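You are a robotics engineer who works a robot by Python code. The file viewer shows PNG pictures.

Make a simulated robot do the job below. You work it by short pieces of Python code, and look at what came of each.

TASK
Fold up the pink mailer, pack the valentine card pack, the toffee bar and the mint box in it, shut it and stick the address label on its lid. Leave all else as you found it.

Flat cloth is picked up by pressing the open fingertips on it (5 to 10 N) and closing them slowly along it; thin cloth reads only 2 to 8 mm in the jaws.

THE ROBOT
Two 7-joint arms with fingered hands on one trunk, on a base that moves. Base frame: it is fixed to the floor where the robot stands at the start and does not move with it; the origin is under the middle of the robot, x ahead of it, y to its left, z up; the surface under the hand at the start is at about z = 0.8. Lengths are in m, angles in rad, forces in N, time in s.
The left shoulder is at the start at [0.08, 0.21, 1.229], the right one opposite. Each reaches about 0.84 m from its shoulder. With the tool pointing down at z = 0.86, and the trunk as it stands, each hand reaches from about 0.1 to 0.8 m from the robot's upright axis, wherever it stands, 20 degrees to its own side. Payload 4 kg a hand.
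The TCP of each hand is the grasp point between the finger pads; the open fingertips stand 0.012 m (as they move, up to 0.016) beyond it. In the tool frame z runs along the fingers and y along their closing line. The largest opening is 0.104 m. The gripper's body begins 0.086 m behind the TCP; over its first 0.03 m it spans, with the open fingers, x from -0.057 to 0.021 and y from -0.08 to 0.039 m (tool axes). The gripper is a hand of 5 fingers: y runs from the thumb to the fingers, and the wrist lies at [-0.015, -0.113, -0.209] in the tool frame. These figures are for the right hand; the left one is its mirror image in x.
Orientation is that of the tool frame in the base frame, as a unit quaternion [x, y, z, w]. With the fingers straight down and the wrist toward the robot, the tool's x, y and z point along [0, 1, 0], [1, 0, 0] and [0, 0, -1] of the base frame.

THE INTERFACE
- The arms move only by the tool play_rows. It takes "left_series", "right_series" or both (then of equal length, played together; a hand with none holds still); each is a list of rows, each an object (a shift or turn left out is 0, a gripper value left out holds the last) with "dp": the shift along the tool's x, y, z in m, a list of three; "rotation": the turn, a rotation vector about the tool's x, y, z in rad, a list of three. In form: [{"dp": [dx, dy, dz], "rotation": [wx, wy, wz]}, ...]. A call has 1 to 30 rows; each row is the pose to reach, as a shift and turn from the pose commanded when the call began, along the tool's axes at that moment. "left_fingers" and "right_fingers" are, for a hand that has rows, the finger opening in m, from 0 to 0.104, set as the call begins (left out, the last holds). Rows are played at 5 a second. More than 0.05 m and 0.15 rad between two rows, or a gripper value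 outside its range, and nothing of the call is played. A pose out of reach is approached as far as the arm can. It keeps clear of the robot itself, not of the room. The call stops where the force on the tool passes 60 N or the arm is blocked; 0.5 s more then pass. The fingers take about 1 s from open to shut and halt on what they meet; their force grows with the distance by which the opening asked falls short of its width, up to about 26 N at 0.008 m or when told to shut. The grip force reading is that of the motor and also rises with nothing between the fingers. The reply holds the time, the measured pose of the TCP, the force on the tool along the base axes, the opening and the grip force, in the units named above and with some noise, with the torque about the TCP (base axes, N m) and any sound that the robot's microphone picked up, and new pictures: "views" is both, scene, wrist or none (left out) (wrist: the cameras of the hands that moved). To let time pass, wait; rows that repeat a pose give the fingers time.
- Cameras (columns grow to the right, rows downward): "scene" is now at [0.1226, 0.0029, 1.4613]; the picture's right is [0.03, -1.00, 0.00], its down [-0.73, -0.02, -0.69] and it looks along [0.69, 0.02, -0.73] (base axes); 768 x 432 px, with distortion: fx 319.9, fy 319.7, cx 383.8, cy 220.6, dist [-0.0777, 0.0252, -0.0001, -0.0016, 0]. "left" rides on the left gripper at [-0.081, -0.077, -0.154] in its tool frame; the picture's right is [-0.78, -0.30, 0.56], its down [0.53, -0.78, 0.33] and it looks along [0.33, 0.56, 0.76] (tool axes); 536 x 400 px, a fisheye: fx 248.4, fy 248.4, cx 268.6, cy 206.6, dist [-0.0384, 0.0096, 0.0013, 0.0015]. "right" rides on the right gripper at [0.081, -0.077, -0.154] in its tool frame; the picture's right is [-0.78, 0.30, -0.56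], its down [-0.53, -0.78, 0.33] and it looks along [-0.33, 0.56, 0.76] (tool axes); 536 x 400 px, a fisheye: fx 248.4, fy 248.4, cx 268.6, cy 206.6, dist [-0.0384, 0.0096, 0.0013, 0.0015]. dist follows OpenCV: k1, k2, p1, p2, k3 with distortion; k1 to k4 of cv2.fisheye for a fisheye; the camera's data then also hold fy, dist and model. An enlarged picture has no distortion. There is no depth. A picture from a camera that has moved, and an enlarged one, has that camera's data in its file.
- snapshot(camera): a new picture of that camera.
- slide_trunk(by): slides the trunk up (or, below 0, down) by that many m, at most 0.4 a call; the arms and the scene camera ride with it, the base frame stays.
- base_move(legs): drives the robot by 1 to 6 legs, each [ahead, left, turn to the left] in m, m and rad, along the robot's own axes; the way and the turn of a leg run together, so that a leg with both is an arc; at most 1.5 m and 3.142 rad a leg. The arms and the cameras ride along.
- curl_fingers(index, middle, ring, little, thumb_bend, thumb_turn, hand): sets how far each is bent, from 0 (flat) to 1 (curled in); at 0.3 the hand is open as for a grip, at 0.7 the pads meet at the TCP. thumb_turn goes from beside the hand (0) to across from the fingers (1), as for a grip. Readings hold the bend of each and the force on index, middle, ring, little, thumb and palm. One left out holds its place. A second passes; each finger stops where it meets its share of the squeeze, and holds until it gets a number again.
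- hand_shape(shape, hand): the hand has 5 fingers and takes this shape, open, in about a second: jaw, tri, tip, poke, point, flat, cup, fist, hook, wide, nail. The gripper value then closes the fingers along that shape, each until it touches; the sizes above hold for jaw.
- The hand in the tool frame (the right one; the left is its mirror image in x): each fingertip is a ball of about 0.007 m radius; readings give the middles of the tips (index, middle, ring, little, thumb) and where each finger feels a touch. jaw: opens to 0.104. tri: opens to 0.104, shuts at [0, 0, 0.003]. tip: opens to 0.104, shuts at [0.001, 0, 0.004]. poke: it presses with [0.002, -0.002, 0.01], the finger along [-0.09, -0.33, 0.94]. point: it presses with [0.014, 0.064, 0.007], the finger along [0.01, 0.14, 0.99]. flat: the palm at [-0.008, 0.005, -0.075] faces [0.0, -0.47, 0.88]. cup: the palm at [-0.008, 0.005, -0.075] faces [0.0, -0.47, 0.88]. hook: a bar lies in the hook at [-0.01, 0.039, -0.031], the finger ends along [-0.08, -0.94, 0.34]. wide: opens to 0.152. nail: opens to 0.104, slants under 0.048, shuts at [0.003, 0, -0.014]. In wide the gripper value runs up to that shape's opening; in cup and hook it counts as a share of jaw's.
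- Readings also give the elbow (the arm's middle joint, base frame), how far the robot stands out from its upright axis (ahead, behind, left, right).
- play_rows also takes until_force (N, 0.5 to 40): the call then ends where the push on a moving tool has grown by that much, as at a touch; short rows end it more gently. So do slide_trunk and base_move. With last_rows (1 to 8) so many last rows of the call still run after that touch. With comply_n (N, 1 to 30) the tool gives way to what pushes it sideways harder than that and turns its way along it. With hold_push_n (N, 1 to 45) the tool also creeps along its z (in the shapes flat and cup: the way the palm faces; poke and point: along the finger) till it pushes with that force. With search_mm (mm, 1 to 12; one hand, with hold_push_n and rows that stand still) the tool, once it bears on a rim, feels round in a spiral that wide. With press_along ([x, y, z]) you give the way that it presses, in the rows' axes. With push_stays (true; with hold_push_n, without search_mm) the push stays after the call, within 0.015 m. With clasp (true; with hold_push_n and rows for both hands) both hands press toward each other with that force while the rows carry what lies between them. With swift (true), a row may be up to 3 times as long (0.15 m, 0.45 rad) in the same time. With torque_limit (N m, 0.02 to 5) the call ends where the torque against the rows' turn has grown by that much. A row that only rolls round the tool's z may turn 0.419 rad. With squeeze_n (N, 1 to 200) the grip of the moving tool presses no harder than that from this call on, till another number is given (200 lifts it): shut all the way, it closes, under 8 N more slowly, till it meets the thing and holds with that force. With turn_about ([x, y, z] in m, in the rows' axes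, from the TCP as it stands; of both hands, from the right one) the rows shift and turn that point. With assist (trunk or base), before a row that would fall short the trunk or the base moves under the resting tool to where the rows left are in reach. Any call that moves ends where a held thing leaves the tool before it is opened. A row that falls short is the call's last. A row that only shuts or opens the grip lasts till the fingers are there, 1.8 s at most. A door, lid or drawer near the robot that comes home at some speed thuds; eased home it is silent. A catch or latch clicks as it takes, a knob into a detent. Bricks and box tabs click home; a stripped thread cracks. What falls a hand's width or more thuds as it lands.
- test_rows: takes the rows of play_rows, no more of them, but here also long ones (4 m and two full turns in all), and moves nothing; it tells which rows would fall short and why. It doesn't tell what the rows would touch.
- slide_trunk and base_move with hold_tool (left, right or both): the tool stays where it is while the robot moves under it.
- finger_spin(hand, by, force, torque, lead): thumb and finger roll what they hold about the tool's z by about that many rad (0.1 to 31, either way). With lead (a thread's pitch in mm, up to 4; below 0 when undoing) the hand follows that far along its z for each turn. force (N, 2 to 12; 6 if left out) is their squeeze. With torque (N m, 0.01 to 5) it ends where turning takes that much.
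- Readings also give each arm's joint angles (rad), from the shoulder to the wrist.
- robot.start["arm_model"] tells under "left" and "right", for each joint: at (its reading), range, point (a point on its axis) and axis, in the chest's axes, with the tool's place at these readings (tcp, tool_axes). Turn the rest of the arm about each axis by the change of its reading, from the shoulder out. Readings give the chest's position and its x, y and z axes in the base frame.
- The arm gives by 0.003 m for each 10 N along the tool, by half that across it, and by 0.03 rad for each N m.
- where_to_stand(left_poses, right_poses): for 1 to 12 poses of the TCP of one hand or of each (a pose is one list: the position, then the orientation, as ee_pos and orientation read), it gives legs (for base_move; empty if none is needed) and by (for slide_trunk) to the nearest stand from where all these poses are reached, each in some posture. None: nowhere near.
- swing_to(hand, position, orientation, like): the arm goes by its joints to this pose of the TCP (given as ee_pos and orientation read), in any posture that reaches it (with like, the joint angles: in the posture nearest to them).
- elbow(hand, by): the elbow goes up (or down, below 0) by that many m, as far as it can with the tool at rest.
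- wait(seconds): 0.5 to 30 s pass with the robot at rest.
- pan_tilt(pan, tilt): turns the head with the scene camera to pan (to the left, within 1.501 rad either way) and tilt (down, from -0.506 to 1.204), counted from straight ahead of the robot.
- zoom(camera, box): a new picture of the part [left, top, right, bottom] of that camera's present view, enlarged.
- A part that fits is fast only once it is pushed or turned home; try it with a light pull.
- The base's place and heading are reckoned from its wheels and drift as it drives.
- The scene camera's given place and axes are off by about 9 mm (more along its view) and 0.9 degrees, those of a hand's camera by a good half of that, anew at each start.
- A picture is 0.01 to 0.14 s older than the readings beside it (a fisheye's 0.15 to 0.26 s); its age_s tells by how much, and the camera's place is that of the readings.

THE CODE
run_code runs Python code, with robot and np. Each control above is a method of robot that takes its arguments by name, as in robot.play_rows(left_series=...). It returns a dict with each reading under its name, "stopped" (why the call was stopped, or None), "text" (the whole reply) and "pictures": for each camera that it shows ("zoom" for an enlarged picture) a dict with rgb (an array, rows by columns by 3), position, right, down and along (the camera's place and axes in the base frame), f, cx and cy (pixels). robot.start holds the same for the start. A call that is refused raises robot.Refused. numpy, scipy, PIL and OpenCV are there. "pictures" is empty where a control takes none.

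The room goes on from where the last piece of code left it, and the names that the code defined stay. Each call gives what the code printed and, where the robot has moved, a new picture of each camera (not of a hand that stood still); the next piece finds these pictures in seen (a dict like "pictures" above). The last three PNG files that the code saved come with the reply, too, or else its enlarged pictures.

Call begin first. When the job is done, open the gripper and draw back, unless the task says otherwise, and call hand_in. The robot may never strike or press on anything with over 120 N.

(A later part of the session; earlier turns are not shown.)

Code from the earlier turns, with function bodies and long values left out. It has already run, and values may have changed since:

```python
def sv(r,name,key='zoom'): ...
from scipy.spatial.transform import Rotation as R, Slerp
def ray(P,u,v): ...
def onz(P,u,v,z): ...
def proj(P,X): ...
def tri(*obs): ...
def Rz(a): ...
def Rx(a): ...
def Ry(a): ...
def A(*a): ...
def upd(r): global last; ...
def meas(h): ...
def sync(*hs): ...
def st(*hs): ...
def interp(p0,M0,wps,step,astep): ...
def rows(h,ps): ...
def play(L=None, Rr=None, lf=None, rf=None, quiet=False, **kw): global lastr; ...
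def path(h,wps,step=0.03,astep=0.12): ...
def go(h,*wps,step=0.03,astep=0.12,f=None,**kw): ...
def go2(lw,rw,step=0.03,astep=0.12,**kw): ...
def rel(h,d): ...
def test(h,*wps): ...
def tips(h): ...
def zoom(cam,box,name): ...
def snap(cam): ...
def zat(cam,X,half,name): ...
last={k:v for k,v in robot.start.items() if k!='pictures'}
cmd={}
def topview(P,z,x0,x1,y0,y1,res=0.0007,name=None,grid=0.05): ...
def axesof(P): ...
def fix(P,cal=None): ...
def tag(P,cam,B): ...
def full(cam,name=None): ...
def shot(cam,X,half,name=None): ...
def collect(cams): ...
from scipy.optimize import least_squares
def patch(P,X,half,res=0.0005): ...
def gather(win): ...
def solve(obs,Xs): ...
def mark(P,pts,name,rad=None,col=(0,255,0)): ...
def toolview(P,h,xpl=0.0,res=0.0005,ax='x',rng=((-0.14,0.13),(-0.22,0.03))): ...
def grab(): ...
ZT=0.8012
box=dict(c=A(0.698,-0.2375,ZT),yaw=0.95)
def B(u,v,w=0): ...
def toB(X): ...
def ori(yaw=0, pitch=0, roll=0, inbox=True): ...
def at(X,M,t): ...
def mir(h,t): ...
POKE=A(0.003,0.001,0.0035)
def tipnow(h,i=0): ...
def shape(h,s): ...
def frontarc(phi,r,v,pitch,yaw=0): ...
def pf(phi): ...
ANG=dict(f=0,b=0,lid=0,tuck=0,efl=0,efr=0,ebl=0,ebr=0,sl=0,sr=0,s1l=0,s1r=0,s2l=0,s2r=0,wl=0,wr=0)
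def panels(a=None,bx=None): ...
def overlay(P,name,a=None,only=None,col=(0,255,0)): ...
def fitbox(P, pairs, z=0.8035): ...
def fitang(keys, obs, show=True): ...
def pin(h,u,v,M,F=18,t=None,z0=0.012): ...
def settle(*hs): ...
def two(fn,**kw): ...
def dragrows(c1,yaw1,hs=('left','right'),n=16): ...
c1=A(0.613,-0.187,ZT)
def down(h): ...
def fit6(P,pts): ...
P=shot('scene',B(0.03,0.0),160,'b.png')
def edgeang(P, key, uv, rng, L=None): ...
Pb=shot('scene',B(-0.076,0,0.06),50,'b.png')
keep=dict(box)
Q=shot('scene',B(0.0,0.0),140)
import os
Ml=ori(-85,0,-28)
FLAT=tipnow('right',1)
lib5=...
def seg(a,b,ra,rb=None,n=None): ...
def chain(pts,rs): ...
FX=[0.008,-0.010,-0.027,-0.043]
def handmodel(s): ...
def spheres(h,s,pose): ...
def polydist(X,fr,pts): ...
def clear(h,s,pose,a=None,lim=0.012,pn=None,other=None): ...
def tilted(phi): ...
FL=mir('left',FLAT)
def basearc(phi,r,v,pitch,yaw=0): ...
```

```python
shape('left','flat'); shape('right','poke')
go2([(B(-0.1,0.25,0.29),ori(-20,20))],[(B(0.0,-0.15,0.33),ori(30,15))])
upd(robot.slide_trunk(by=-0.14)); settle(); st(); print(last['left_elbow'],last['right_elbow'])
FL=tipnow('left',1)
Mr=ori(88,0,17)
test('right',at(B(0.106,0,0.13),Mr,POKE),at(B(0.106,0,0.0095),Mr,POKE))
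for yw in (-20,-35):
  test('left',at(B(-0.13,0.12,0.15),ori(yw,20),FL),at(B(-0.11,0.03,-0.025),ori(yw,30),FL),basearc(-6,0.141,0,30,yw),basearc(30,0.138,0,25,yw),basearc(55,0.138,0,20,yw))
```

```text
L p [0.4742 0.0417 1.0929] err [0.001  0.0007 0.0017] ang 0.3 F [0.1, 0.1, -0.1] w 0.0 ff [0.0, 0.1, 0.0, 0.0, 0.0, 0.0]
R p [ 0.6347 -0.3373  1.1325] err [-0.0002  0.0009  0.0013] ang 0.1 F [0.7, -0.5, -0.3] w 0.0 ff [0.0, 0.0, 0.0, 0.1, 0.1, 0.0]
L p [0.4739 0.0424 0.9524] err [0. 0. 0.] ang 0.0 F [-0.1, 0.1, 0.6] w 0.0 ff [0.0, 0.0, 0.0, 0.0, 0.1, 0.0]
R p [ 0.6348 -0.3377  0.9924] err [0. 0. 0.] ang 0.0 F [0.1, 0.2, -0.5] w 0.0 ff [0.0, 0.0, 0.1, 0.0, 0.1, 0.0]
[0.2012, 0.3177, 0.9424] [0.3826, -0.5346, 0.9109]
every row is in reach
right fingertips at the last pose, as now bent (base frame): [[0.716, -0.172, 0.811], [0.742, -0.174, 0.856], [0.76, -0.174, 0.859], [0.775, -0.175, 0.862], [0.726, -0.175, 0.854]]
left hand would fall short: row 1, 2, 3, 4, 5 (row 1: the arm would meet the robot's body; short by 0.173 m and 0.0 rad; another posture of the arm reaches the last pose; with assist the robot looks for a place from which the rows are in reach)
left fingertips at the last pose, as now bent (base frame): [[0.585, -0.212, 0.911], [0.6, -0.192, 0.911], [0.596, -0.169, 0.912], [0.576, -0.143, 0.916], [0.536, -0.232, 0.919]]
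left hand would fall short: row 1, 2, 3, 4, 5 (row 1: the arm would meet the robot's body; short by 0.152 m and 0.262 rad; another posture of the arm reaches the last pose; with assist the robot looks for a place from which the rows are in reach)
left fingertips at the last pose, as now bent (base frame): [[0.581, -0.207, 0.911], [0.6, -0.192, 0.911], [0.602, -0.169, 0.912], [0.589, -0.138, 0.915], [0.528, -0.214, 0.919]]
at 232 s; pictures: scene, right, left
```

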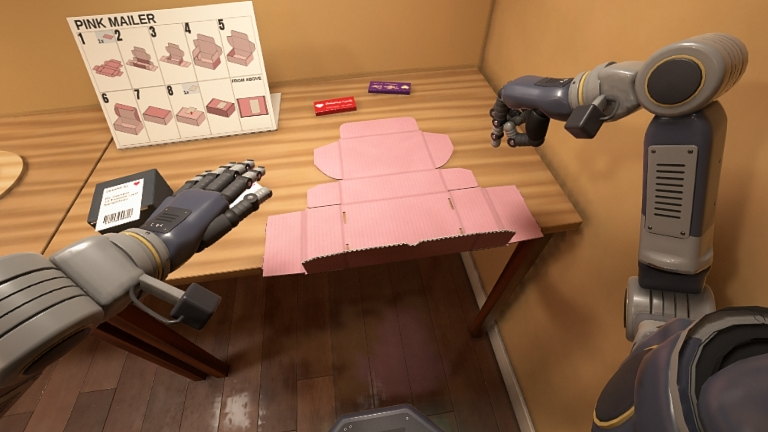

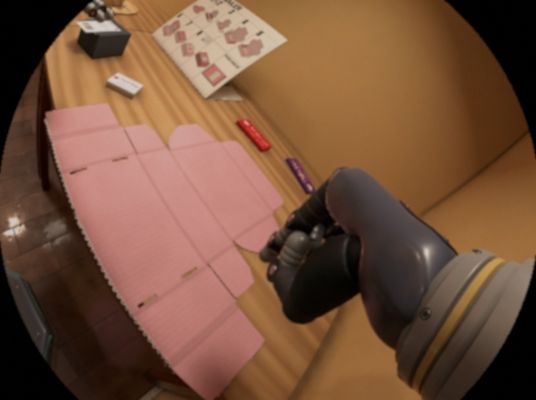

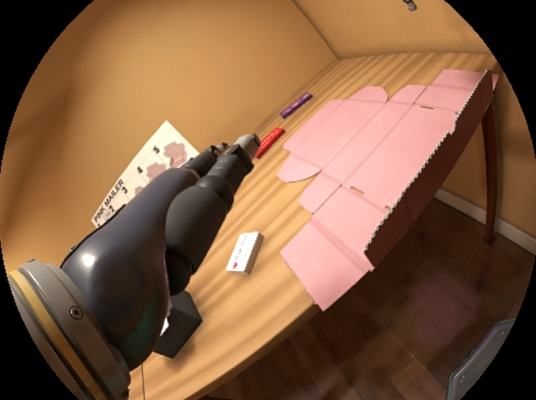

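```python
def tst(h,*w):
    ww=[];M=cmd[h][1]
    for x in w:
        if isinstance(x,tuple): p,M=x
        else: p=x
        ww.append((np.array(p,float),M))
    t=robot.test_rows(**{h+'_series':rows(h,ww)})['text']; print(t.split('\n')[0][:330])
for yw in (-45,-55,-65):
  print(yw,clear('left','flat',basearc(-3,0.143,0.02,30,yw)))
  tst('left',at(B(-0.15,0.15,0.12),ori(yw,20),FL),at(B(-0.11,0.08,-0.025),ori(yw,30),FL),basearc(-6,0.141,0.02,30,yw),basearc(30,0.138,0.02,25,yw),basearc(55,0.138,0.02,20,yw))
```

```text
-45 others/base:-2 others/f:-2 others/table:-1
left hand would fall short: row 1, 2, 3, 4 (row 1: the arm would meet the robot's body; short by 0.156 m and 0.436 rad; another posture of the arm reaches the last pose; with assist the robot looks for a place from which the rows are in reach)
-55 others/base:-7 others/f:-7 others/table:-7 others/efl:1 others/sl:2 palm/sl:7 palm/base:9 palm/efl:9 palm/f:10
left hand would fall short: row 1, 2, 3, 4 (row 1: the arm would meet the robot's body; short by 0.144 m and 0.611 rad; another posture of the arm reaches the last pose; with assist the robot looks for a place from which the rows are in reach)
-65 others/base:-10 others/sl:-10 palm/sl:-10 palm/efl:-9 others/table:-8 others/efl:-7 others/f:-7 palm/base:-4 palm/f:-1
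left hand would fall short: row 1, 2, 3 (row 1: the arm would meet the robot's body; short by 0.132 m and 0.785 rad; another posture of the arm reaches the last pose; with assist the robot looks for a place from which the rows are in reach)
at 232 s; pictures: scene
```

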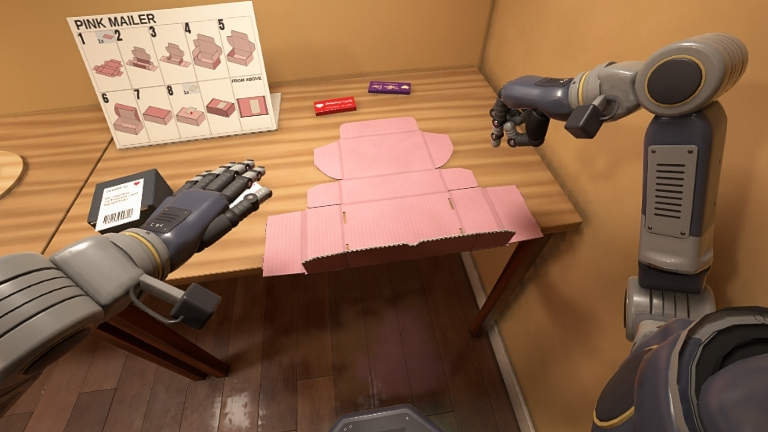

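```python
lib6=r'''
AM=robot.start['arm_model']
def fk(h,q,chest=None):
    m=AM[h]; Rm=np.eye(3); t=np.zeros(3); pts=[]
    for i in range(7):
        ax=A(*m['axis'][i]); ax/=np.linalg.norm(ax); p=A(*m['point'][i]); D=R.from_rotvec(ax*(q[i]-m['at'][i])).as_matrix()
        pts.append(Rm@p+t); t=Rm@(p-D@p)+t; Rm=Rm@D
    c=A(*last['chest position']) if chest is None else chest; C=np.array(last['chest axes']).T
    return c+C@(Rm@A(*m['tcp'])+t),C@Rm@np.array(m['tool_axes']).T,c+np.array(pts)@C.T
def iks(h,pose,n=25,chest=None,seed=0):
    rg=np.array(AM[h]['range']); rs=np.random.RandomState(seed); out=[]
    for k in range(n):
        q0=rs.uniform(rg[:,0]*0.8,rg[:,1]*0.8); q0[3]=rs.uniform(0.5,2.3)
        def res(q):
            p,M,_=fk(h,q,chest); return np.r_[(p-pose[0])*5,R.from_matrix(M.T@pose[1]).as_rotvec()]
        s=least_squares(res,q0,bounds=(rg[:,0]+0.02,rg[:,1]-0.02),max_nfev=40)
        if s.cost<1e-5: out.append(s.x)
    return out
def toR(X):
    x,y,a=last['robot x, y, heading']; return (np.array(X)-A(x,y,0))@Rz(np.degrees(a))
'''
exec(lib6)
for h in ('left','right'):
    p,M,pts=fk(h,last[h+'_joint angles']); print(last[h+'_joint angles'],p-meas(h)[0]); print(toR(pts))
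for yw in (-10,-35):
    print(yw)
    for q in sorted(iks('left',basearc(-6,0.141,0.0,30,yw),n=20),key=lambda q:q[0]):
        pts=fk('left',q)[2]; print(q.round(2),'elbow',toR(pts[3]).round(2),'wrist',toR(pts[5]).round(2))
```

```text
[1.168, 1.065, -1.234, 2.52, 0.787, -1.447, 0.71] [-0.003   0.0009  0.0009]
[[0.0796 0.21   1.1623]
 [0.0797 0.21   1.0923]
 [0.1106 0.2824 1.0488]
 [0.1642 0.4559 0.9413]
 [0.1703 0.3749 0.9962]
 [0.2237 0.2149 1.1109]
 [0.2791 0.1951 1.0728]]
[0.974, 0.972, -0.592, 1.906, 1.168, -1.66, -0.131] [-0.0031  0.0014  0.0002]
[[ 0.0792 -0.21    1.1622]
 [ 0.0793 -0.21    1.0922]
 [ 0.121  -0.2715  1.0415]
 [ 0.204  -0.4136  0.9094]
 [ 0.2415 -0.3853  0.9955]
 [ 0.3498 -0.3537  1.1654]
 [ 0.3977 -0.3264  1.1223]]
-10
[-1.49 -0.01  0.16  1.65 -1.11 -1.22  1.33] elbow [0.07 0.23 0.79] wrist [ 0.14 -0.06  0.83]
[-0.97 -0.01 -0.35  1.65  2.03  1.22 -1.81] elbow [0.07 0.23 0.79] wrist [ 0.14 -0.06  0.83]
[-0.63 -0.01 -0.69  1.65  2.02  1.21 -1.81] elbow [0.07 0.23 0.79] wrist [ 0.14 -0.06  0.83]
[-0.51  1.27 -2.33  1.65 -2.84  1.79 -0.65] elbow [0.34 0.08 1.02] wrist [ 0.14 -0.06  0.83]
[-0.39 -0.02 -0.93  1.65 -1.12 -1.21  1.33] elbow [0.07 0.23 0.79] wrist [ 0.14 -0.06  0.83]
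[-0.21 -0.02 -1.11  1.65 -1.13 -1.2   1.32] elbow [0.07 0.23 0.79] wrist [ 0.14 -0.06  0.83]
[ 0.1  -0.06 -1.38  1.65 -1.15 -1.17  1.31] elbow [0.06 0.23 0.79] wrist [ 0.14 -0.06  0.83]
[ 0.19 -0.1  -1.43  1.65  1.96  1.13 -1.85] elbow [0.05 0.22 0.79] wrist [ 0.14 -0.06  0.83]
[ 0.33 -0.26 -1.41  1.65  1.83  0.97 -1.91] elbow [-0.   0.2  0.8] wrist [ 0.14 -0.06  0.83]
[ 0.39  0.05 -1.77  1.65 -1.07 -1.26  1.36] elbow [0.09 0.24 0.79] wrist [ 0.14 -0.06  0.83]
[ 0.43 -0.44 -1.34  1.65 -1.44 -0.8   1.18] elbow [-0.05  0.17  0.82] wrist [ 0.14 -0.06  0.83]
[ 0.45 -0.47 -1.33  1.65 -1.47 -0.76  1.18] elbow [-0.06  0.17  0.83] wrist [ 0.14 -0.06  0.83]
[ 0.47 -0.52 -1.3   1.65 -1.52 -0.71  1.17] elbow [-0.07  0.16  0.83] wrist [ 0.14 -0.06  0.83]
[ 0.87 -1.13 -0.93  1.65 -0.18  0.18 -0.76] elbow [-0.11  0.01  0.98] wrist [ 0.14 -0.06  0.83]
-35
[-1.84  1.27  2.52  1.88 -2.42  0.96  0.97] elbow [-0.01 -0.07  1.02] wrist [0.19 0.06 0.83]
[-1.83  1.27  2.52  1.88  0.72 -0.96 -2.17] elbow [-0.01 -0.07  1.02] wrist [0.19 0.06 0.83]
[-1.03 -0.3   0.07  1.88  2.49  0.53 -2.4 ] elbow [0.02 0.3  0.81] wrist [0.19 0.06 0.83]
[-0.59 -0.31 -0.25  1.88 -0.54 -0.46  0.51] elbow [-0.01  0.28  0.81] wrist [0.19 0.06 0.83]
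[-0.48 -0.32 -0.33  1.88 -0.5  -0.44  0.44] elbow [-0.02  0.27  0.81] wrist [0.19 0.06 0.83]
[ 0.24 -0.5  -0.75  1.88  0.05 -0.36 -0.42] elbow [-0.08  0.19  0.84] wrist [0.19 0.06 0.83]
[ 0.31 -0.54 -0.77  1.88  0.15 -0.36 -0.56] elbow [-0.08  0.17  0.84] wrist [0.19 0.06 0.83]
[ 0.48 -0.63 -0.82  1.88  0.37 -0.39 -0.9 ] elbow [-0.09  0.14  0.86] wrist [0.19 0.06 0.83]
[ 0.98  0.53 -2.37  1.88  2.39  0.85 -1.82] elbow [0.16 0.35 0.84] wrist [0.19 0.06 0.83]
[ 1.04  0.5  -2.39  1.88 -0.75 -0.82  1.28] elbow [0.15 0.35 0.84] wrist [0.19 0.06 0.83]
[ 1.09  0.48 -2.41  1.88 -0.75 -0.8   1.25] elbow [0.14 0.35 0.83] wrist [0.19 0.06 0.83]
[ 1.16  0.45 -2.45  1.88 -0.75 -0.77  1.2 ] elbow [0.13 0.35 0.83] wrist [0.19 0.06 0.83]
at 232 s; pictures: none, as the robot has not moved
```

```python
yw=-38
tail=[basearc(-7,0.142,0.0,30,yw),basearc(30,0.138,0.0,25,yw),basearc(55,0.138,0.0,20,yw)]
tst('left',at(B(-0.13,0.24,0.16),ori(-70,25),FL),at(B(-0.13,0.22,-0.03),ori(-70,30),FL),at(B(-0.11,0.06,-0.03),ori(yw,30),FL),*tail)
tst('left',at(B(-0.03,0.22,0.13),ori(-40,30),FL),at(B(-0.12,0.22,0.06),ori(-55,30),FL),at(B(-0.12,0.22,-0.03),ori(-55,30),FL),at(B(-0.11,0.06,-0.03),ori(yw,30),FL),*tail)
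tst('left',at(B(-0.1,0.35,0.1),ori(-40,30),FL),at(B(-0.1,0.35,-0.03),ori(-40,30),FL),at(B(-0.10,0.06,-0.03),ori(yw,30),FL),*tail)
```

```text
left hand would fall short: row 3, 4, 5 (row 3: joint 1, 3 at its end (1 is at the shoulder); short by 0.096 m and 0.279 rad; another posture of the arm reaches the last pose; with assist the robot looks for a place from which the rows are in reach)
left hand would fall short: row 5 (row 5: the arm would meet the robot's body; short by 0.009 m and 0.0 rad; another posture of the arm reaches the last pose; with assist the robot looks for a place from which the rows are in reach)
left hand would fall short: row 1, 2, 3, 4, 5, 6 (row 1: the arm would meet the robot's body; short by 0.199 m and 0.384 rad; another posture of the arm reaches the last pose; with assist the robot looks for a place from which the rows are in reach)
at 232 s; pictures: scene
```

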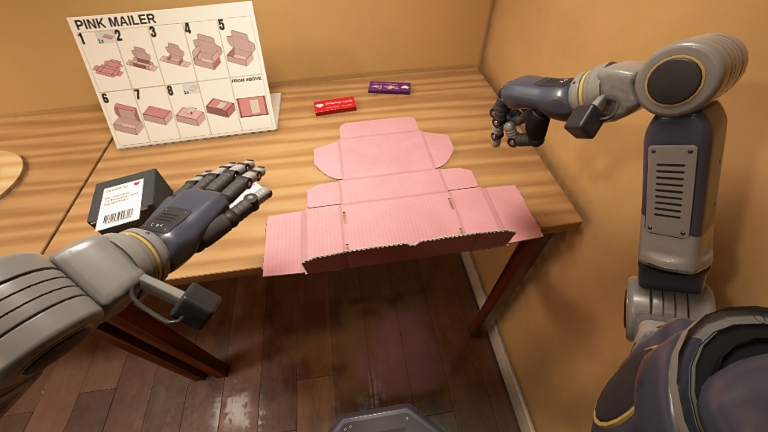

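```python
upd(robot.base_move(legs=[[-0.035,0,0]])); settle()
Mr=ori(85,0,16)
tst('right',at(B(0.106,0,0.13),Mr,POKE),at(B(0.106,0,0.0095),Mr,POKE))
W=[at(B(-0.05,0.23,0.13),ori(-40,30),FL),at(B(-0.12,0.22,0.06),ori(-55,30),FL),at(B(-0.12,0.22,-0.03),ori(-55,30),FL),at(B(-0.11,0.06,-0.03),ori(yw,30),FL)]
tst('left',*W,*tail)
for p in path('left',W+tail[:1],step=0.02): 
    c=clear('left','flat',p)
    if c: print(c)
```

```text
right hand would fall short: row 1, 2 (row 1: joint 4 at its end (1 is at the shoulder); short by 0.01 m and 0.052 rad; no clear posture reaches the last pose from here; it does with the base 0.1 m ahead and 0.0 to the left; it does with the tool turned by [0.384, -0.349, -0.105] rad about the base axes; with assist the robot lo
every row is in reach
others/table:11
others/table:0 others/base:9 others/f:9
at 234 s; pictures: scene, right, left
```

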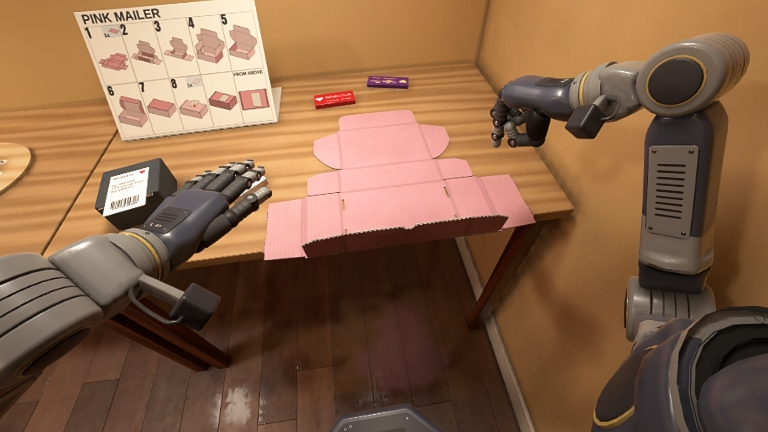

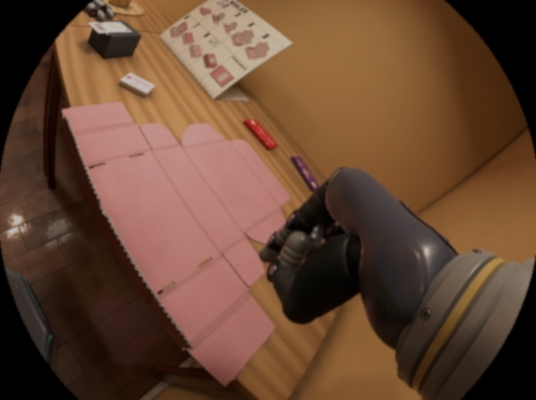

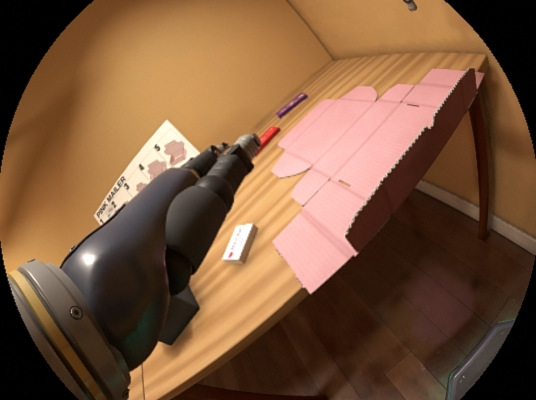

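```python
for yaw,pt,roll in ((85,0,8),(85,15,10),(80,25,15),(75,0,12)):
    M=ori(yaw,pt,roll); ps=at(B(0.108,0,0.0095),M,POKE); print(yaw,pt,roll,clear('right','poke',ps,pn=tilted(48),lim=0.025))
    tst('right',at(B(0.09,0,0.12),M,POKE),ps)
```

```text
85 0 8 index/b:0 index/table:2 cam/f:3 cam/efr:21 index/base:25
every row is in reach
85 15 10 index/b:0 cam/efr:1 cam/f:1 index/table:2 thumb/b:24 index/base:25
every row is in reach
80 25 15 index/b:0 index/table:2 cam/efr:6 cam/f:14 thumb/b:18 thumb/table:20 index/base:25
every row is in reach
75 0 12 index/b:0 index/table:2 cam/f:5 index/base:25
every row is in reach
at 234 s; pictures: scene
```

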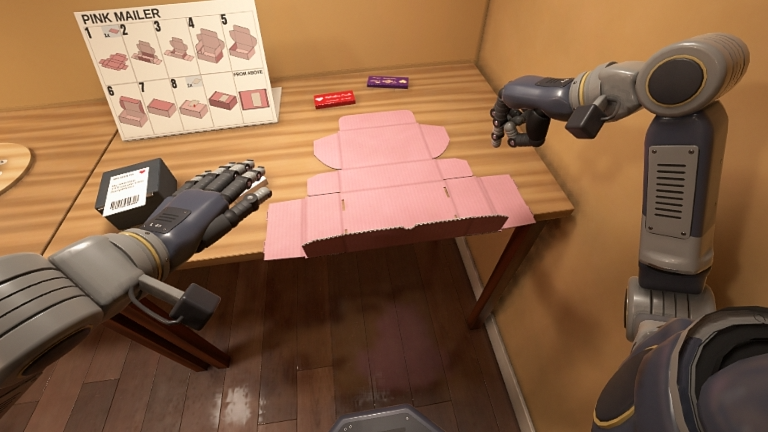

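```python
Mr=ori(76,0,15); print(clear('right','poke',at(B(0.108,0,0.0095),Mr,POKE),pn=tilted(45),lim=0.025))
tst('right',at(B(0.09,0,0.12),Mr,POKE),at(B(0.108,0,0.0095),Mr,POKE))
go('right',at(B(0.09,0,0.12),Mr,POKE)); settle('right')
pin('right',0.108,0,Mr,F=18)
print(last['right_elbow'])
go('left',*W); settle('left'); print(last['left_elbow'])
go('left',basearc(-7,0.147,0.0,30,yw),step=0.01); print(toB(tips('left')))
P=shot('scene',B(0.0,0.0),190,'b.png'); overlay(P,'a.png')
```

```text
index/b:0 index/table:2 cam/f:24 index/base:25
every row is in reach
R p [ 0.7049 -0.1773  0.9232] err [ 0.001  -0.     -0.0006] ang 0.3 F [-0.3, 0.5, 0.2] w 0.0 ff [0.0, 0.1, 0.0, 0.0, 0.1, 0.0]
R p [ 0.7222 -0.1738  0.8272] err [0.0015 0.0003 0.0015] ang 0.2 F [0.8, -0.8, 0.6] w 0.0 ff [0.1, 0.0, 0.1, 0.1, 0.0, 0.0]
STOPPED stopped in row 5 (right hand): the force on the tool changed by as much as was asked; the commanded pose now lies on the row's line, as far along as the tool got
R p [ 0.7215 -0.1744  0.8137] err [0. 0. 0.] ang 0.0 F [0.2, 0.0, 0.7] w 0.0 ff [0.2, 0.1, 0.0, 0.0, 0.1, 0.0]
>> left_mean force: [0.09, -0.09, 0.07] | right_mean force: [1.2, 0.67, 15.49] | right_touch: [[-0.003, -0.0009, 0.0087], -, -, -, -]
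R p [ 0.723  -0.1716  0.8122] err [0. 0. 0.] ang 0.0 F [1.8, 0.3, 18.8] w 0.0 ff [19.0, 0.0, 0.0, 0.0, 0.0, 0.0]
tip [ 0.1088 -0.001   0.0096]
[0.4811, -0.3507, 1.0251]
>> right_touch: [[-0.0035, 0.0033, 0.0102], -, -, -, -]
L p [ 0.4162 -0.1175  0.7009] err [-0.0001  0.0003  0.0001] ang 0.3 F [-0.4, -0.3, -1.2] w 0.0 ff [0.1, 0.0, 0.1, 0.1, 0.1, 0.1]
[-0.0522, -0.0359, 0.8657]
>> right_touch: [[-0.0026, 0.0034, 0.0106], -, -, -, -]
L p [ 0.464  -0.1717  0.7038] err [-0.0024 -0.0011 -0.0019] ang 0.3 F [-0.3, 0.2, -0.2] w 0.0 ff [0.0, 0.0, 0.0, 0.0, 0.0, 0.0]
[[-0.0927 -0.0116 -0.0286]
 [-0.0715 -0.0012 -0.0271]
 [-0.0652  0.023  -0.0281]
 [-0.0708  0.0545 -0.0279]
 [-0.1467 -0.0062 -0.0289]]
at 251 s; pictures: scene, right, left, b.png, a.png
```

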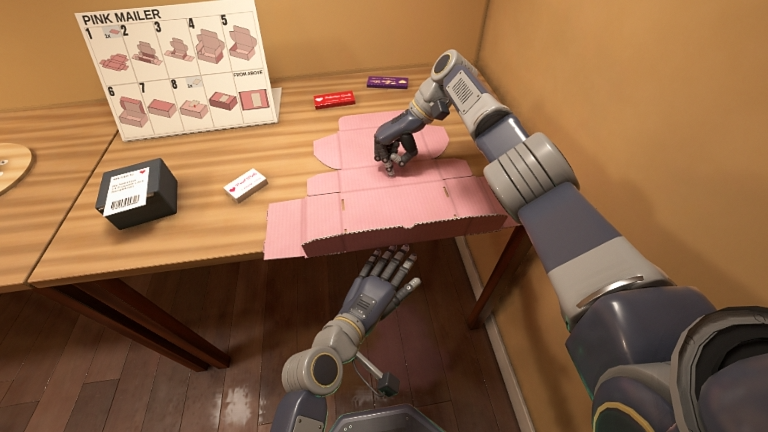

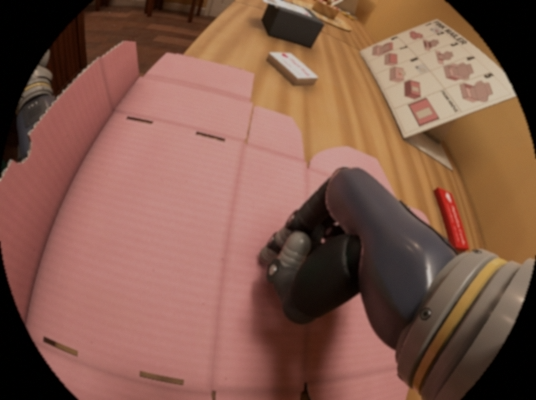

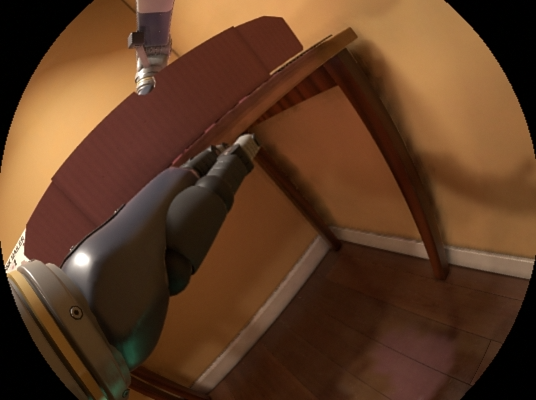

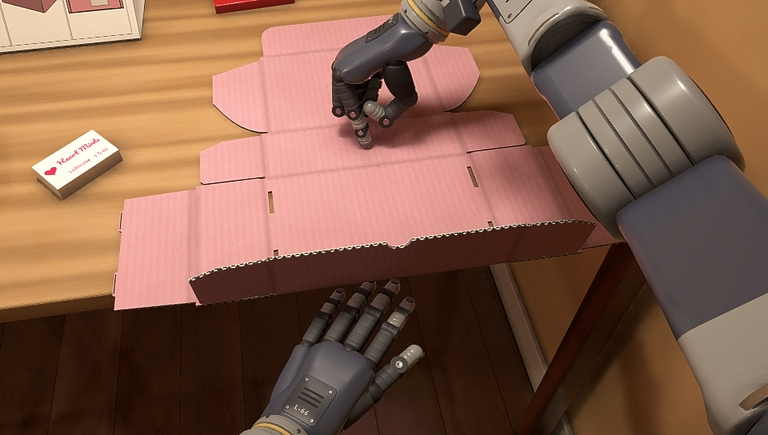

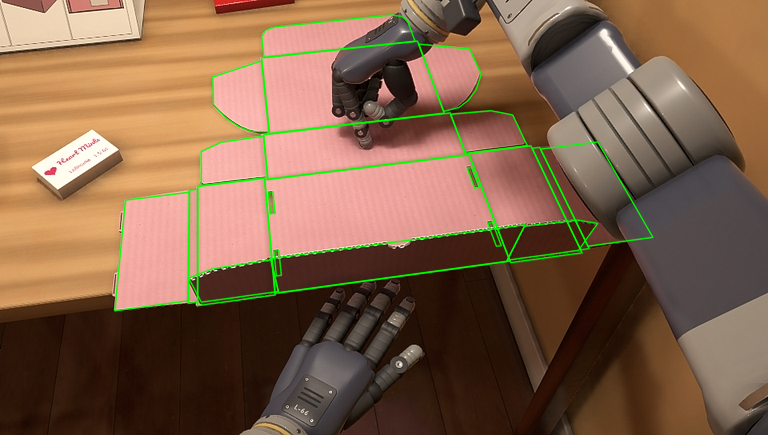

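```python
ps=path('left',[basearc(p,0.146 if p<10 else 0.14,0.0,30-p*0.2,yw) for p in (-3,0,5,10,15,20,25)],step=0.008); play(L=ps+[ps[-1]]*4); st()
ps=path('left',[basearc(p,0.138,0.0,30-p*0.2,yw) for p in (30,35,40,43)],step=0.008); play(L=ps+[ps[-1]]*4); st()
P=shot('scene',B(0.0,0.0),190,'b.png')
```

```text
>> left_mean force: [-0.85, -0.01, -2.65] | left_touch: [-, -, [0.0368, 0.1013, -0.0306], -, -] | right_mean force: [-0.11, -3.59, 17.47] | right_touch: [[-0.0034, 0.0028, 0.0085], -, -, -, -]
L p [ 0.4754 -0.1688  0.7893] err [-0.0001 -0.0033 -0.0017] ang 0.6 F [-1.4, -0.2, -2.3] w 0.0 ff [0.0, 0.0, 2.5, 0.1, 0.1, 0.0]
R p [ 0.7223 -0.1764  0.8132] err [-0.0007 -0.0048  0.001 ] ang 0.3 F [-0.7, -3.4, 17.9] w 0.0 ff [17.3, 0.0, 0.0, 0.0, 0.0, 0.0]
>> left_mean force: [-1.16, 0.13, -2.26] | left_touch: [-, -, [0.0384, 0.1046, -0.0229], -, -] | right_mean force: [-0.67, -3.3, 17.86] | right_touch: [[-0.0028, 0.0027, 0.0083], -, -, -, -]
L p [ 0.4937 -0.1619  0.8292] err [-0.002  -0.002  -0.0038] ang 0.5 F [-1.2, -0.5, -1.6] w 0.0 ff [0.0, 0.0, 2.0, 0.1, 0.0, 0.1]
R p [ 0.7224 -0.1763  0.8133] err [-0.0006 -0.0047  0.0011] ang 0.3 F [-0.7, -3.5, 17.8] w 0.0 ff [17.4, 0.1, 0.0, 0.0, 0.1, 0.0]
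at 257 s; pictures: scene, left, b.png
```

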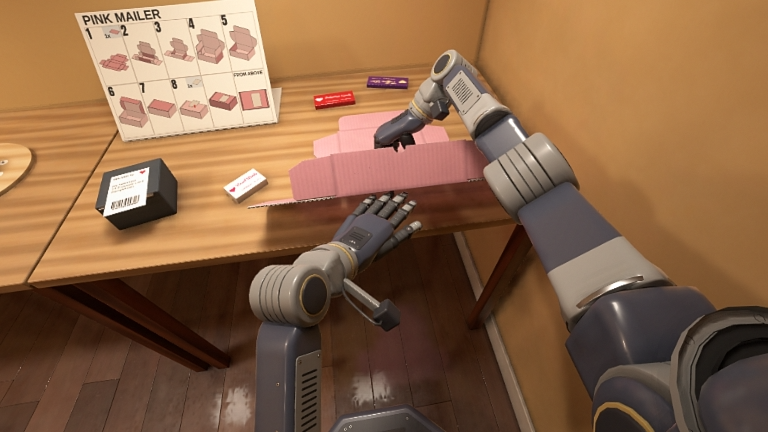

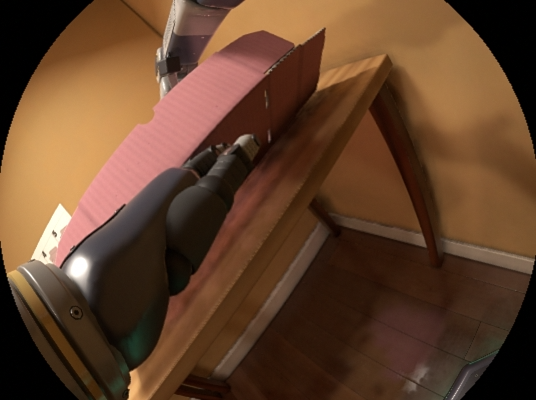

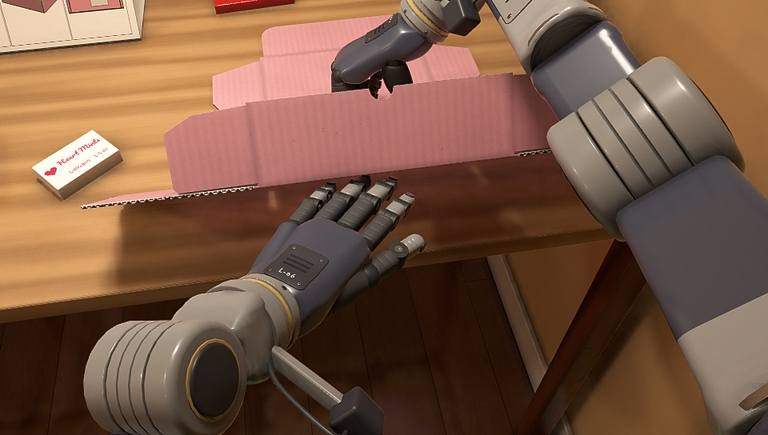

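```python
full('right','a.png')
pn=tilted(44); pts=fk('right',last['right_joint angles'])[2]
X=np.linspace(pts[3],pts[5],30); print(toB(pts[3]),toB(pts[5]))
for ph in (44,50,55):
    pn=tilted(ph); print(ph,{n:round(polydist(X,*pn[n]).min(),3) for n in ('f','efr','sr')},clear('right','poke',meas('right'),pn=pn,lim=0.03))
shot('left',B(0.0,-0.13,0.18),70,'b.png')
```

```text
[-0.155  -0.1394  0.2228] [ 0.1453 -0.1299  0.212 ]
44 {'f': np.float64(0.052), 'efr': np.float64(0.051), 'sr': np.float64(0.109)} index/b:0 index/table:2 index/base:25 cam/f:26 thumb/b:30
50 {'f': np.float64(0.046), 'efr': np.float64(0.044), 'sr': np.float64(0.097)} index/b:0 index/table:2 cam/f:7 index/base:25 cam/efr:27 thumb/b:30
55 {'f': np.float64(0.042), 'efr': np.float64(0.039), 'sr': np.float64(0.089)} cam/f:-6 index/b:0 index/table:2 cam/efr:19 index/base:25 thumb/b:30
at 257 s; pictures: a.png, b.png
```

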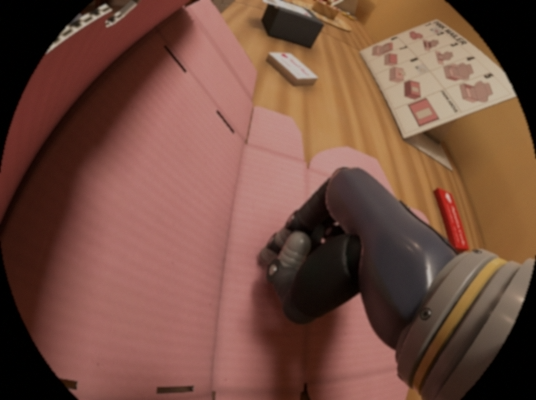

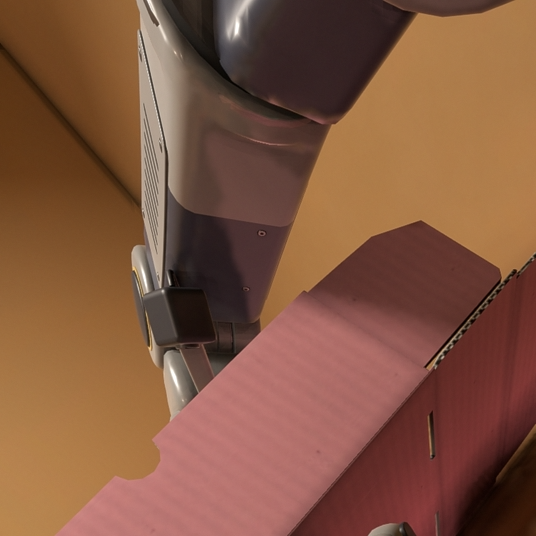

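```python
ps=path('left',[basearc(p,0.138,0.0,30-p*0.2,yw) for p in (45,48)],step=0.008); play(L=ps+[ps[-1]]*4); st()
ps=path('left',[basearc(p,0.14,0.0,30-p*0.2,yw) for p in (40,30,20,10)]+[basearc(5,0.15,0.0,30,yw),basearc(0,0.17,0.02,30,yw)],step=0.012); play(L=ps+[ps[-1]]*2); st()
P=shot('scene',B(0.0,0.0),190,'b.png')
```

```text
>> left_mean force: [-1.18, 0.25, -1.94] | left_touch: [-, -, [0.0376, 0.1036, -0.0273], -, -] | right_mean force: [-0.62, -3.3, 17.46] | right_touch: [[-0.0031, 0.0035, 0.0092], -, -, -, -]
L p [ 0.5014 -0.1602  0.8396] err [-0.0014 -0.0021 -0.004 ] ang 0.2 F [-0.8, 0.0, -1.6] w 0.0 ff [0.1, 0.0, 1.9, 0.0, 0.1, 0.1]
R p [ 0.7224 -0.1763  0.8133] err [-0.0006 -0.0047  0.0011] ang 0.3 F [-1.4, -3.2, 17.1] w 0.0 ff [17.5, 0.0, 0.1, 0.0, 0.0, 0.0]
>> left_mean force: [-0.22, 0.13, -0.03] | right_mean force: [0.24, -3.47, 17.61] | right_touch: [[-0.0031, 0.0031, 0.0097], -, -, -, -]
L p [ 0.4377 -0.1577  0.7218] err [-0.0007 -0.0029 -0.0018] ang 0.1 F [1.7, 0.5, 0.1] w 0.0 ff [0.0, 0.0, 0.0, 0.0, 0.0, 0.0]
R p [ 0.7222 -0.1762  0.8132] err [-0.0008 -0.0046  0.001 ] ang 0.3 F [-0.1, -3.8, 16.8] w 0.0 ff [17.3, 0.0, 0.1, 0.0, 0.0, 0.0]
at 262 s; pictures: scene, left, b.png
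```

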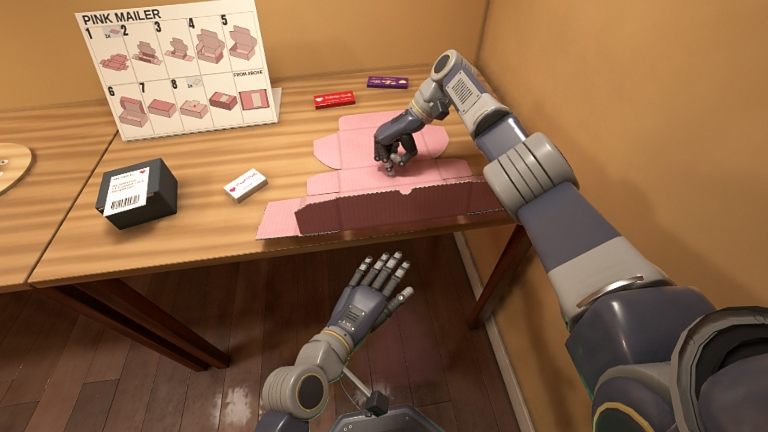

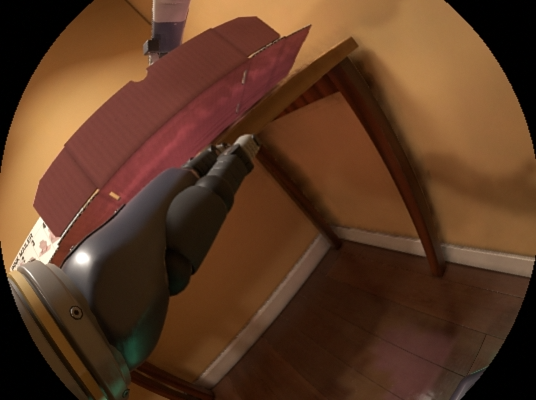

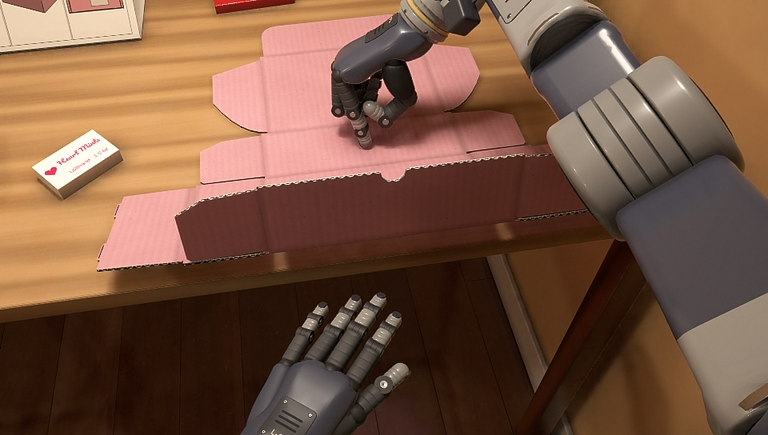

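```python
go('right',rel('right',[0,0,0.035]),step=0.01); settle('right')
Mp=ori(25,0,0)
go('right',rel('right',[0,0,0.09]),at(B(0.02,-0.02,0.15),Mp,POKE))
go('left',W[2],W[1],W[0],at(B(0.0,0.26,0.15),ori(-60,20),FL))
def backpt(phi,r,v,off=0.0085):
    a=np.radians(phi); return B(*(A(0.076,v,0.0013)+r*A(np.cos(a),0,np.sin(a))+off*A(np.sin(a),0,-np.cos(a))))
IL=mir('left',(0.0123,0.096,-0.024))
for phi in (18,40,60,80):
    for yaw,pt,roll in ((-90,25,0),(-90,25,-20),(-105,25,0),(-110,20,0),(-105,25,20)):
        ps=at(backpt(phi,0.16,0.115),ori(yaw,pt,roll),IL); print(phi,(yaw,pt,roll),clear('left','flat',ps,dict(b=phi),lim=0.004))
P=shot('scene',B(0.05,0.0),190,'b.png')
```

```text
R p [ 0.7199 -0.1753  0.8379] err [-0.0031 -0.0037 -0.0093] ang 0.9 F [-0.3, 1.0, -0.1] w 0.0 ff [0.0, 0.0, 0.1, 0.1, 0.1, 0.1]
R p [ 0.6358 -0.2114  0.9539] err [ 0.0008 -0.0017 -0.0008] ang 0.8 F [0.2, 0.5, 0.3] w 0.0 ff [0.1, 0.0, 0.0, 0.0, 0.0, 0.0]
L p [0.5055 0.1323 0.8938] err [ 0.002   0.0001 -0.0023] ang 0.4 F [0.0, -0.5, 0.2] w 0.0 ff [0.0, 0.0, 0.0, 0.0, 0.0, 0.1]
18 (-90, 25, 0) index/wl:-9 others/wl:-9 thumb/wl:-6 index/lid:4
18 (-90, 25, -20) index/wl:-9 others/wl:-4 thumb/wl:2 index/lid:4
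18 (-105, 25, 0) others/wl:-10 index/wl:-9 thumb/wl:-9 others/lid:2 index/lid:4
18 (-110, 20, 0) index/wl:-9 others/wl:-9 thumb/wl:-7 others/lid:1 index/lid:4
18 (-105, 25, 20) index/wl:-9 others/wl:-9 others/lid:-4 thumb/wl:0 index/lid:4
40 (-90, 25, 0) index/wl:-9 others/wl:-3 thumb/wl:3 index/lid:4
40 (-90, 25, -20) index/wl:-9 index/lid:4
40 (-105, 25, 0) index/wl:-7 thumb/wl:-5 index/lid:4
40 (-110, 20, 0) index/wl:-7 thumb/wl:-5 index/lid:4 others/wl:4
40 (-105, 25, 20) index/wl:-10 others/wl:-5 thumb/wl:-5 others/lid:3 index/lid:4
60 (-90, 25, 0) index/wl:-9 index/lid:4
60 (-90, 25, -20) index/wl:-2 index/lid:4
60 (-105, 25, 0) thumb/wl:-4 index/wl:0 index/lid:4
60 (-110, 20, 0) thumb/wl:-5 index/wl:0 index/lid:4
60 (-105, 25, 20) thumb/wl:-8 index/wl:-4 index/lid:4
80 (-90, 25, 0) index/wl:-2 index/lid:4
80 (-90, 25, -20) index/wl:0 index/lid:4
80 (-105, 25, 0) thumb/wl:-3 index/wl:0 index/lid:4
80 (-110, 20, 0) thumb/wl:-7 index/wl:0 index/lid:4
80 (-105, 25, 20) thumb/wl:-5 index/wl:0 index/lid:4
at 271 s; pictures: scene, right, left, b.png
```

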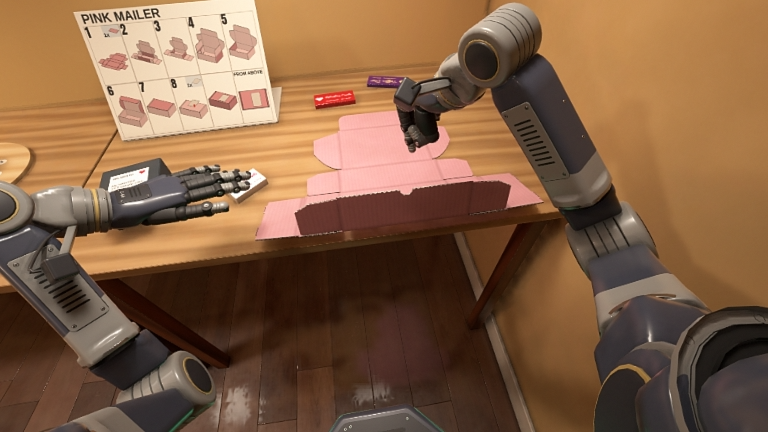

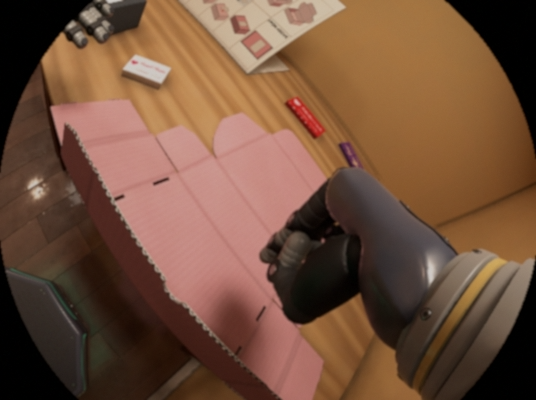

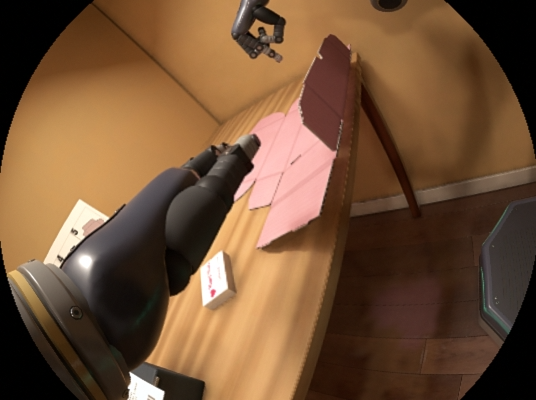

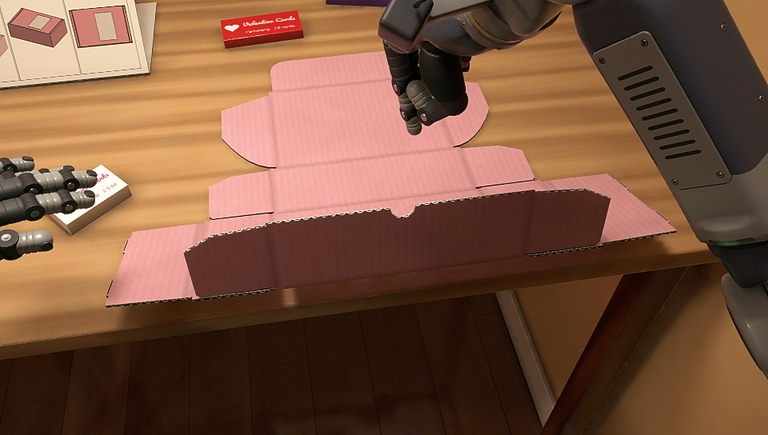

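```python
upd(robot.slide_trunk(by=0.10)); settle()
upd(robot.base_move(legs=[[0.13,0.02,0]])); settle(); print(last['robot x, y, heading'],last['left_elbow'],last['right_elbow'])
Mp=ori(30,0,0)
tst('right',at(B(0.02,-0.02,0.15),Mp,POKE),at(B(0.02,-0.02,0.01),Mp,POKE))
go('right',at(B(0.02,-0.02,0.13),Mp,POKE)); settle('right')
go('right',at(B(0.02,-0.02,0.022),Mp,POKE),step=0.01)
pin('right',0.02,-0.02,Mp,F=15,z0=0.006); print(last['right_elbow'])
P=shot('scene',B(0.08,0.0),200,'b.png'); overlay(P,'a.png',dict(b=18))
```

```text
[0.2071, -0.121, 0.16] [0.3832, 0.1735, 0.9362] [0.5593, -0.4344, 1.0534]
every row is in reach
R p [ 0.6337 -0.2093  0.9359] err [-0.0016  0.0004  0.0012] ang 0.3 F [-0.8, 0.4, 0.4] w 0.0 ff [0.1, 0.1, 0.0, 0.1, 0.1, 0.0]
R p [ 0.6362 -0.21    0.8266] err [ 0.0009 -0.0003 -0.0001] ang 0.4 F [1.0, -0.3, 0.6] w 0.0 ff [0.1, 0.1, 0.0, 0.0, 0.0, 0.1]
R p [ 0.6357 -0.2082  0.818 ] err [ 0.0006 -0.0003 -0.001 ] ang 0.4 F [-0.2, 0.6, -0.4] w 0.0 ff [0.0, 0.0, 0.0, 0.0, 0.0, 0.0]
STOPPED stopped in row 4 (right hand): the force on the tool changed by as much as was asked; the commanded pose now lies on the row's line, as far along as the tool got
R p [ 0.635  -0.2082  0.8131] err [0. 0. 0.] ang 0.0 F [-0.1, 0.8, 2.6] w 0.0 ff [1.7, 0.1, 0.1, 0.0, 0.1, 0.0]
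>> left_mean force: [-0.13, -0.21, -0.12] | right_mean force: [2.21, -0.04, 13.35] | right_touch: [[0.0048, 0.003, 0.0108], -, -, -, -]
R p [ 0.6354 -0.2079  0.813 ] err [0. 0. 0.] ang 0.0 F [1.0, -0.5, 16.5] w 0.0 ff [17.1, 0.0, 0.0, 0.0, 0.1, 0.0]
tip [ 0.0187 -0.0203  0.0085]
[0.302, -0.3984, 0.9028]
at 285 s; pictures: scene, right, left, b.png, a.png
```

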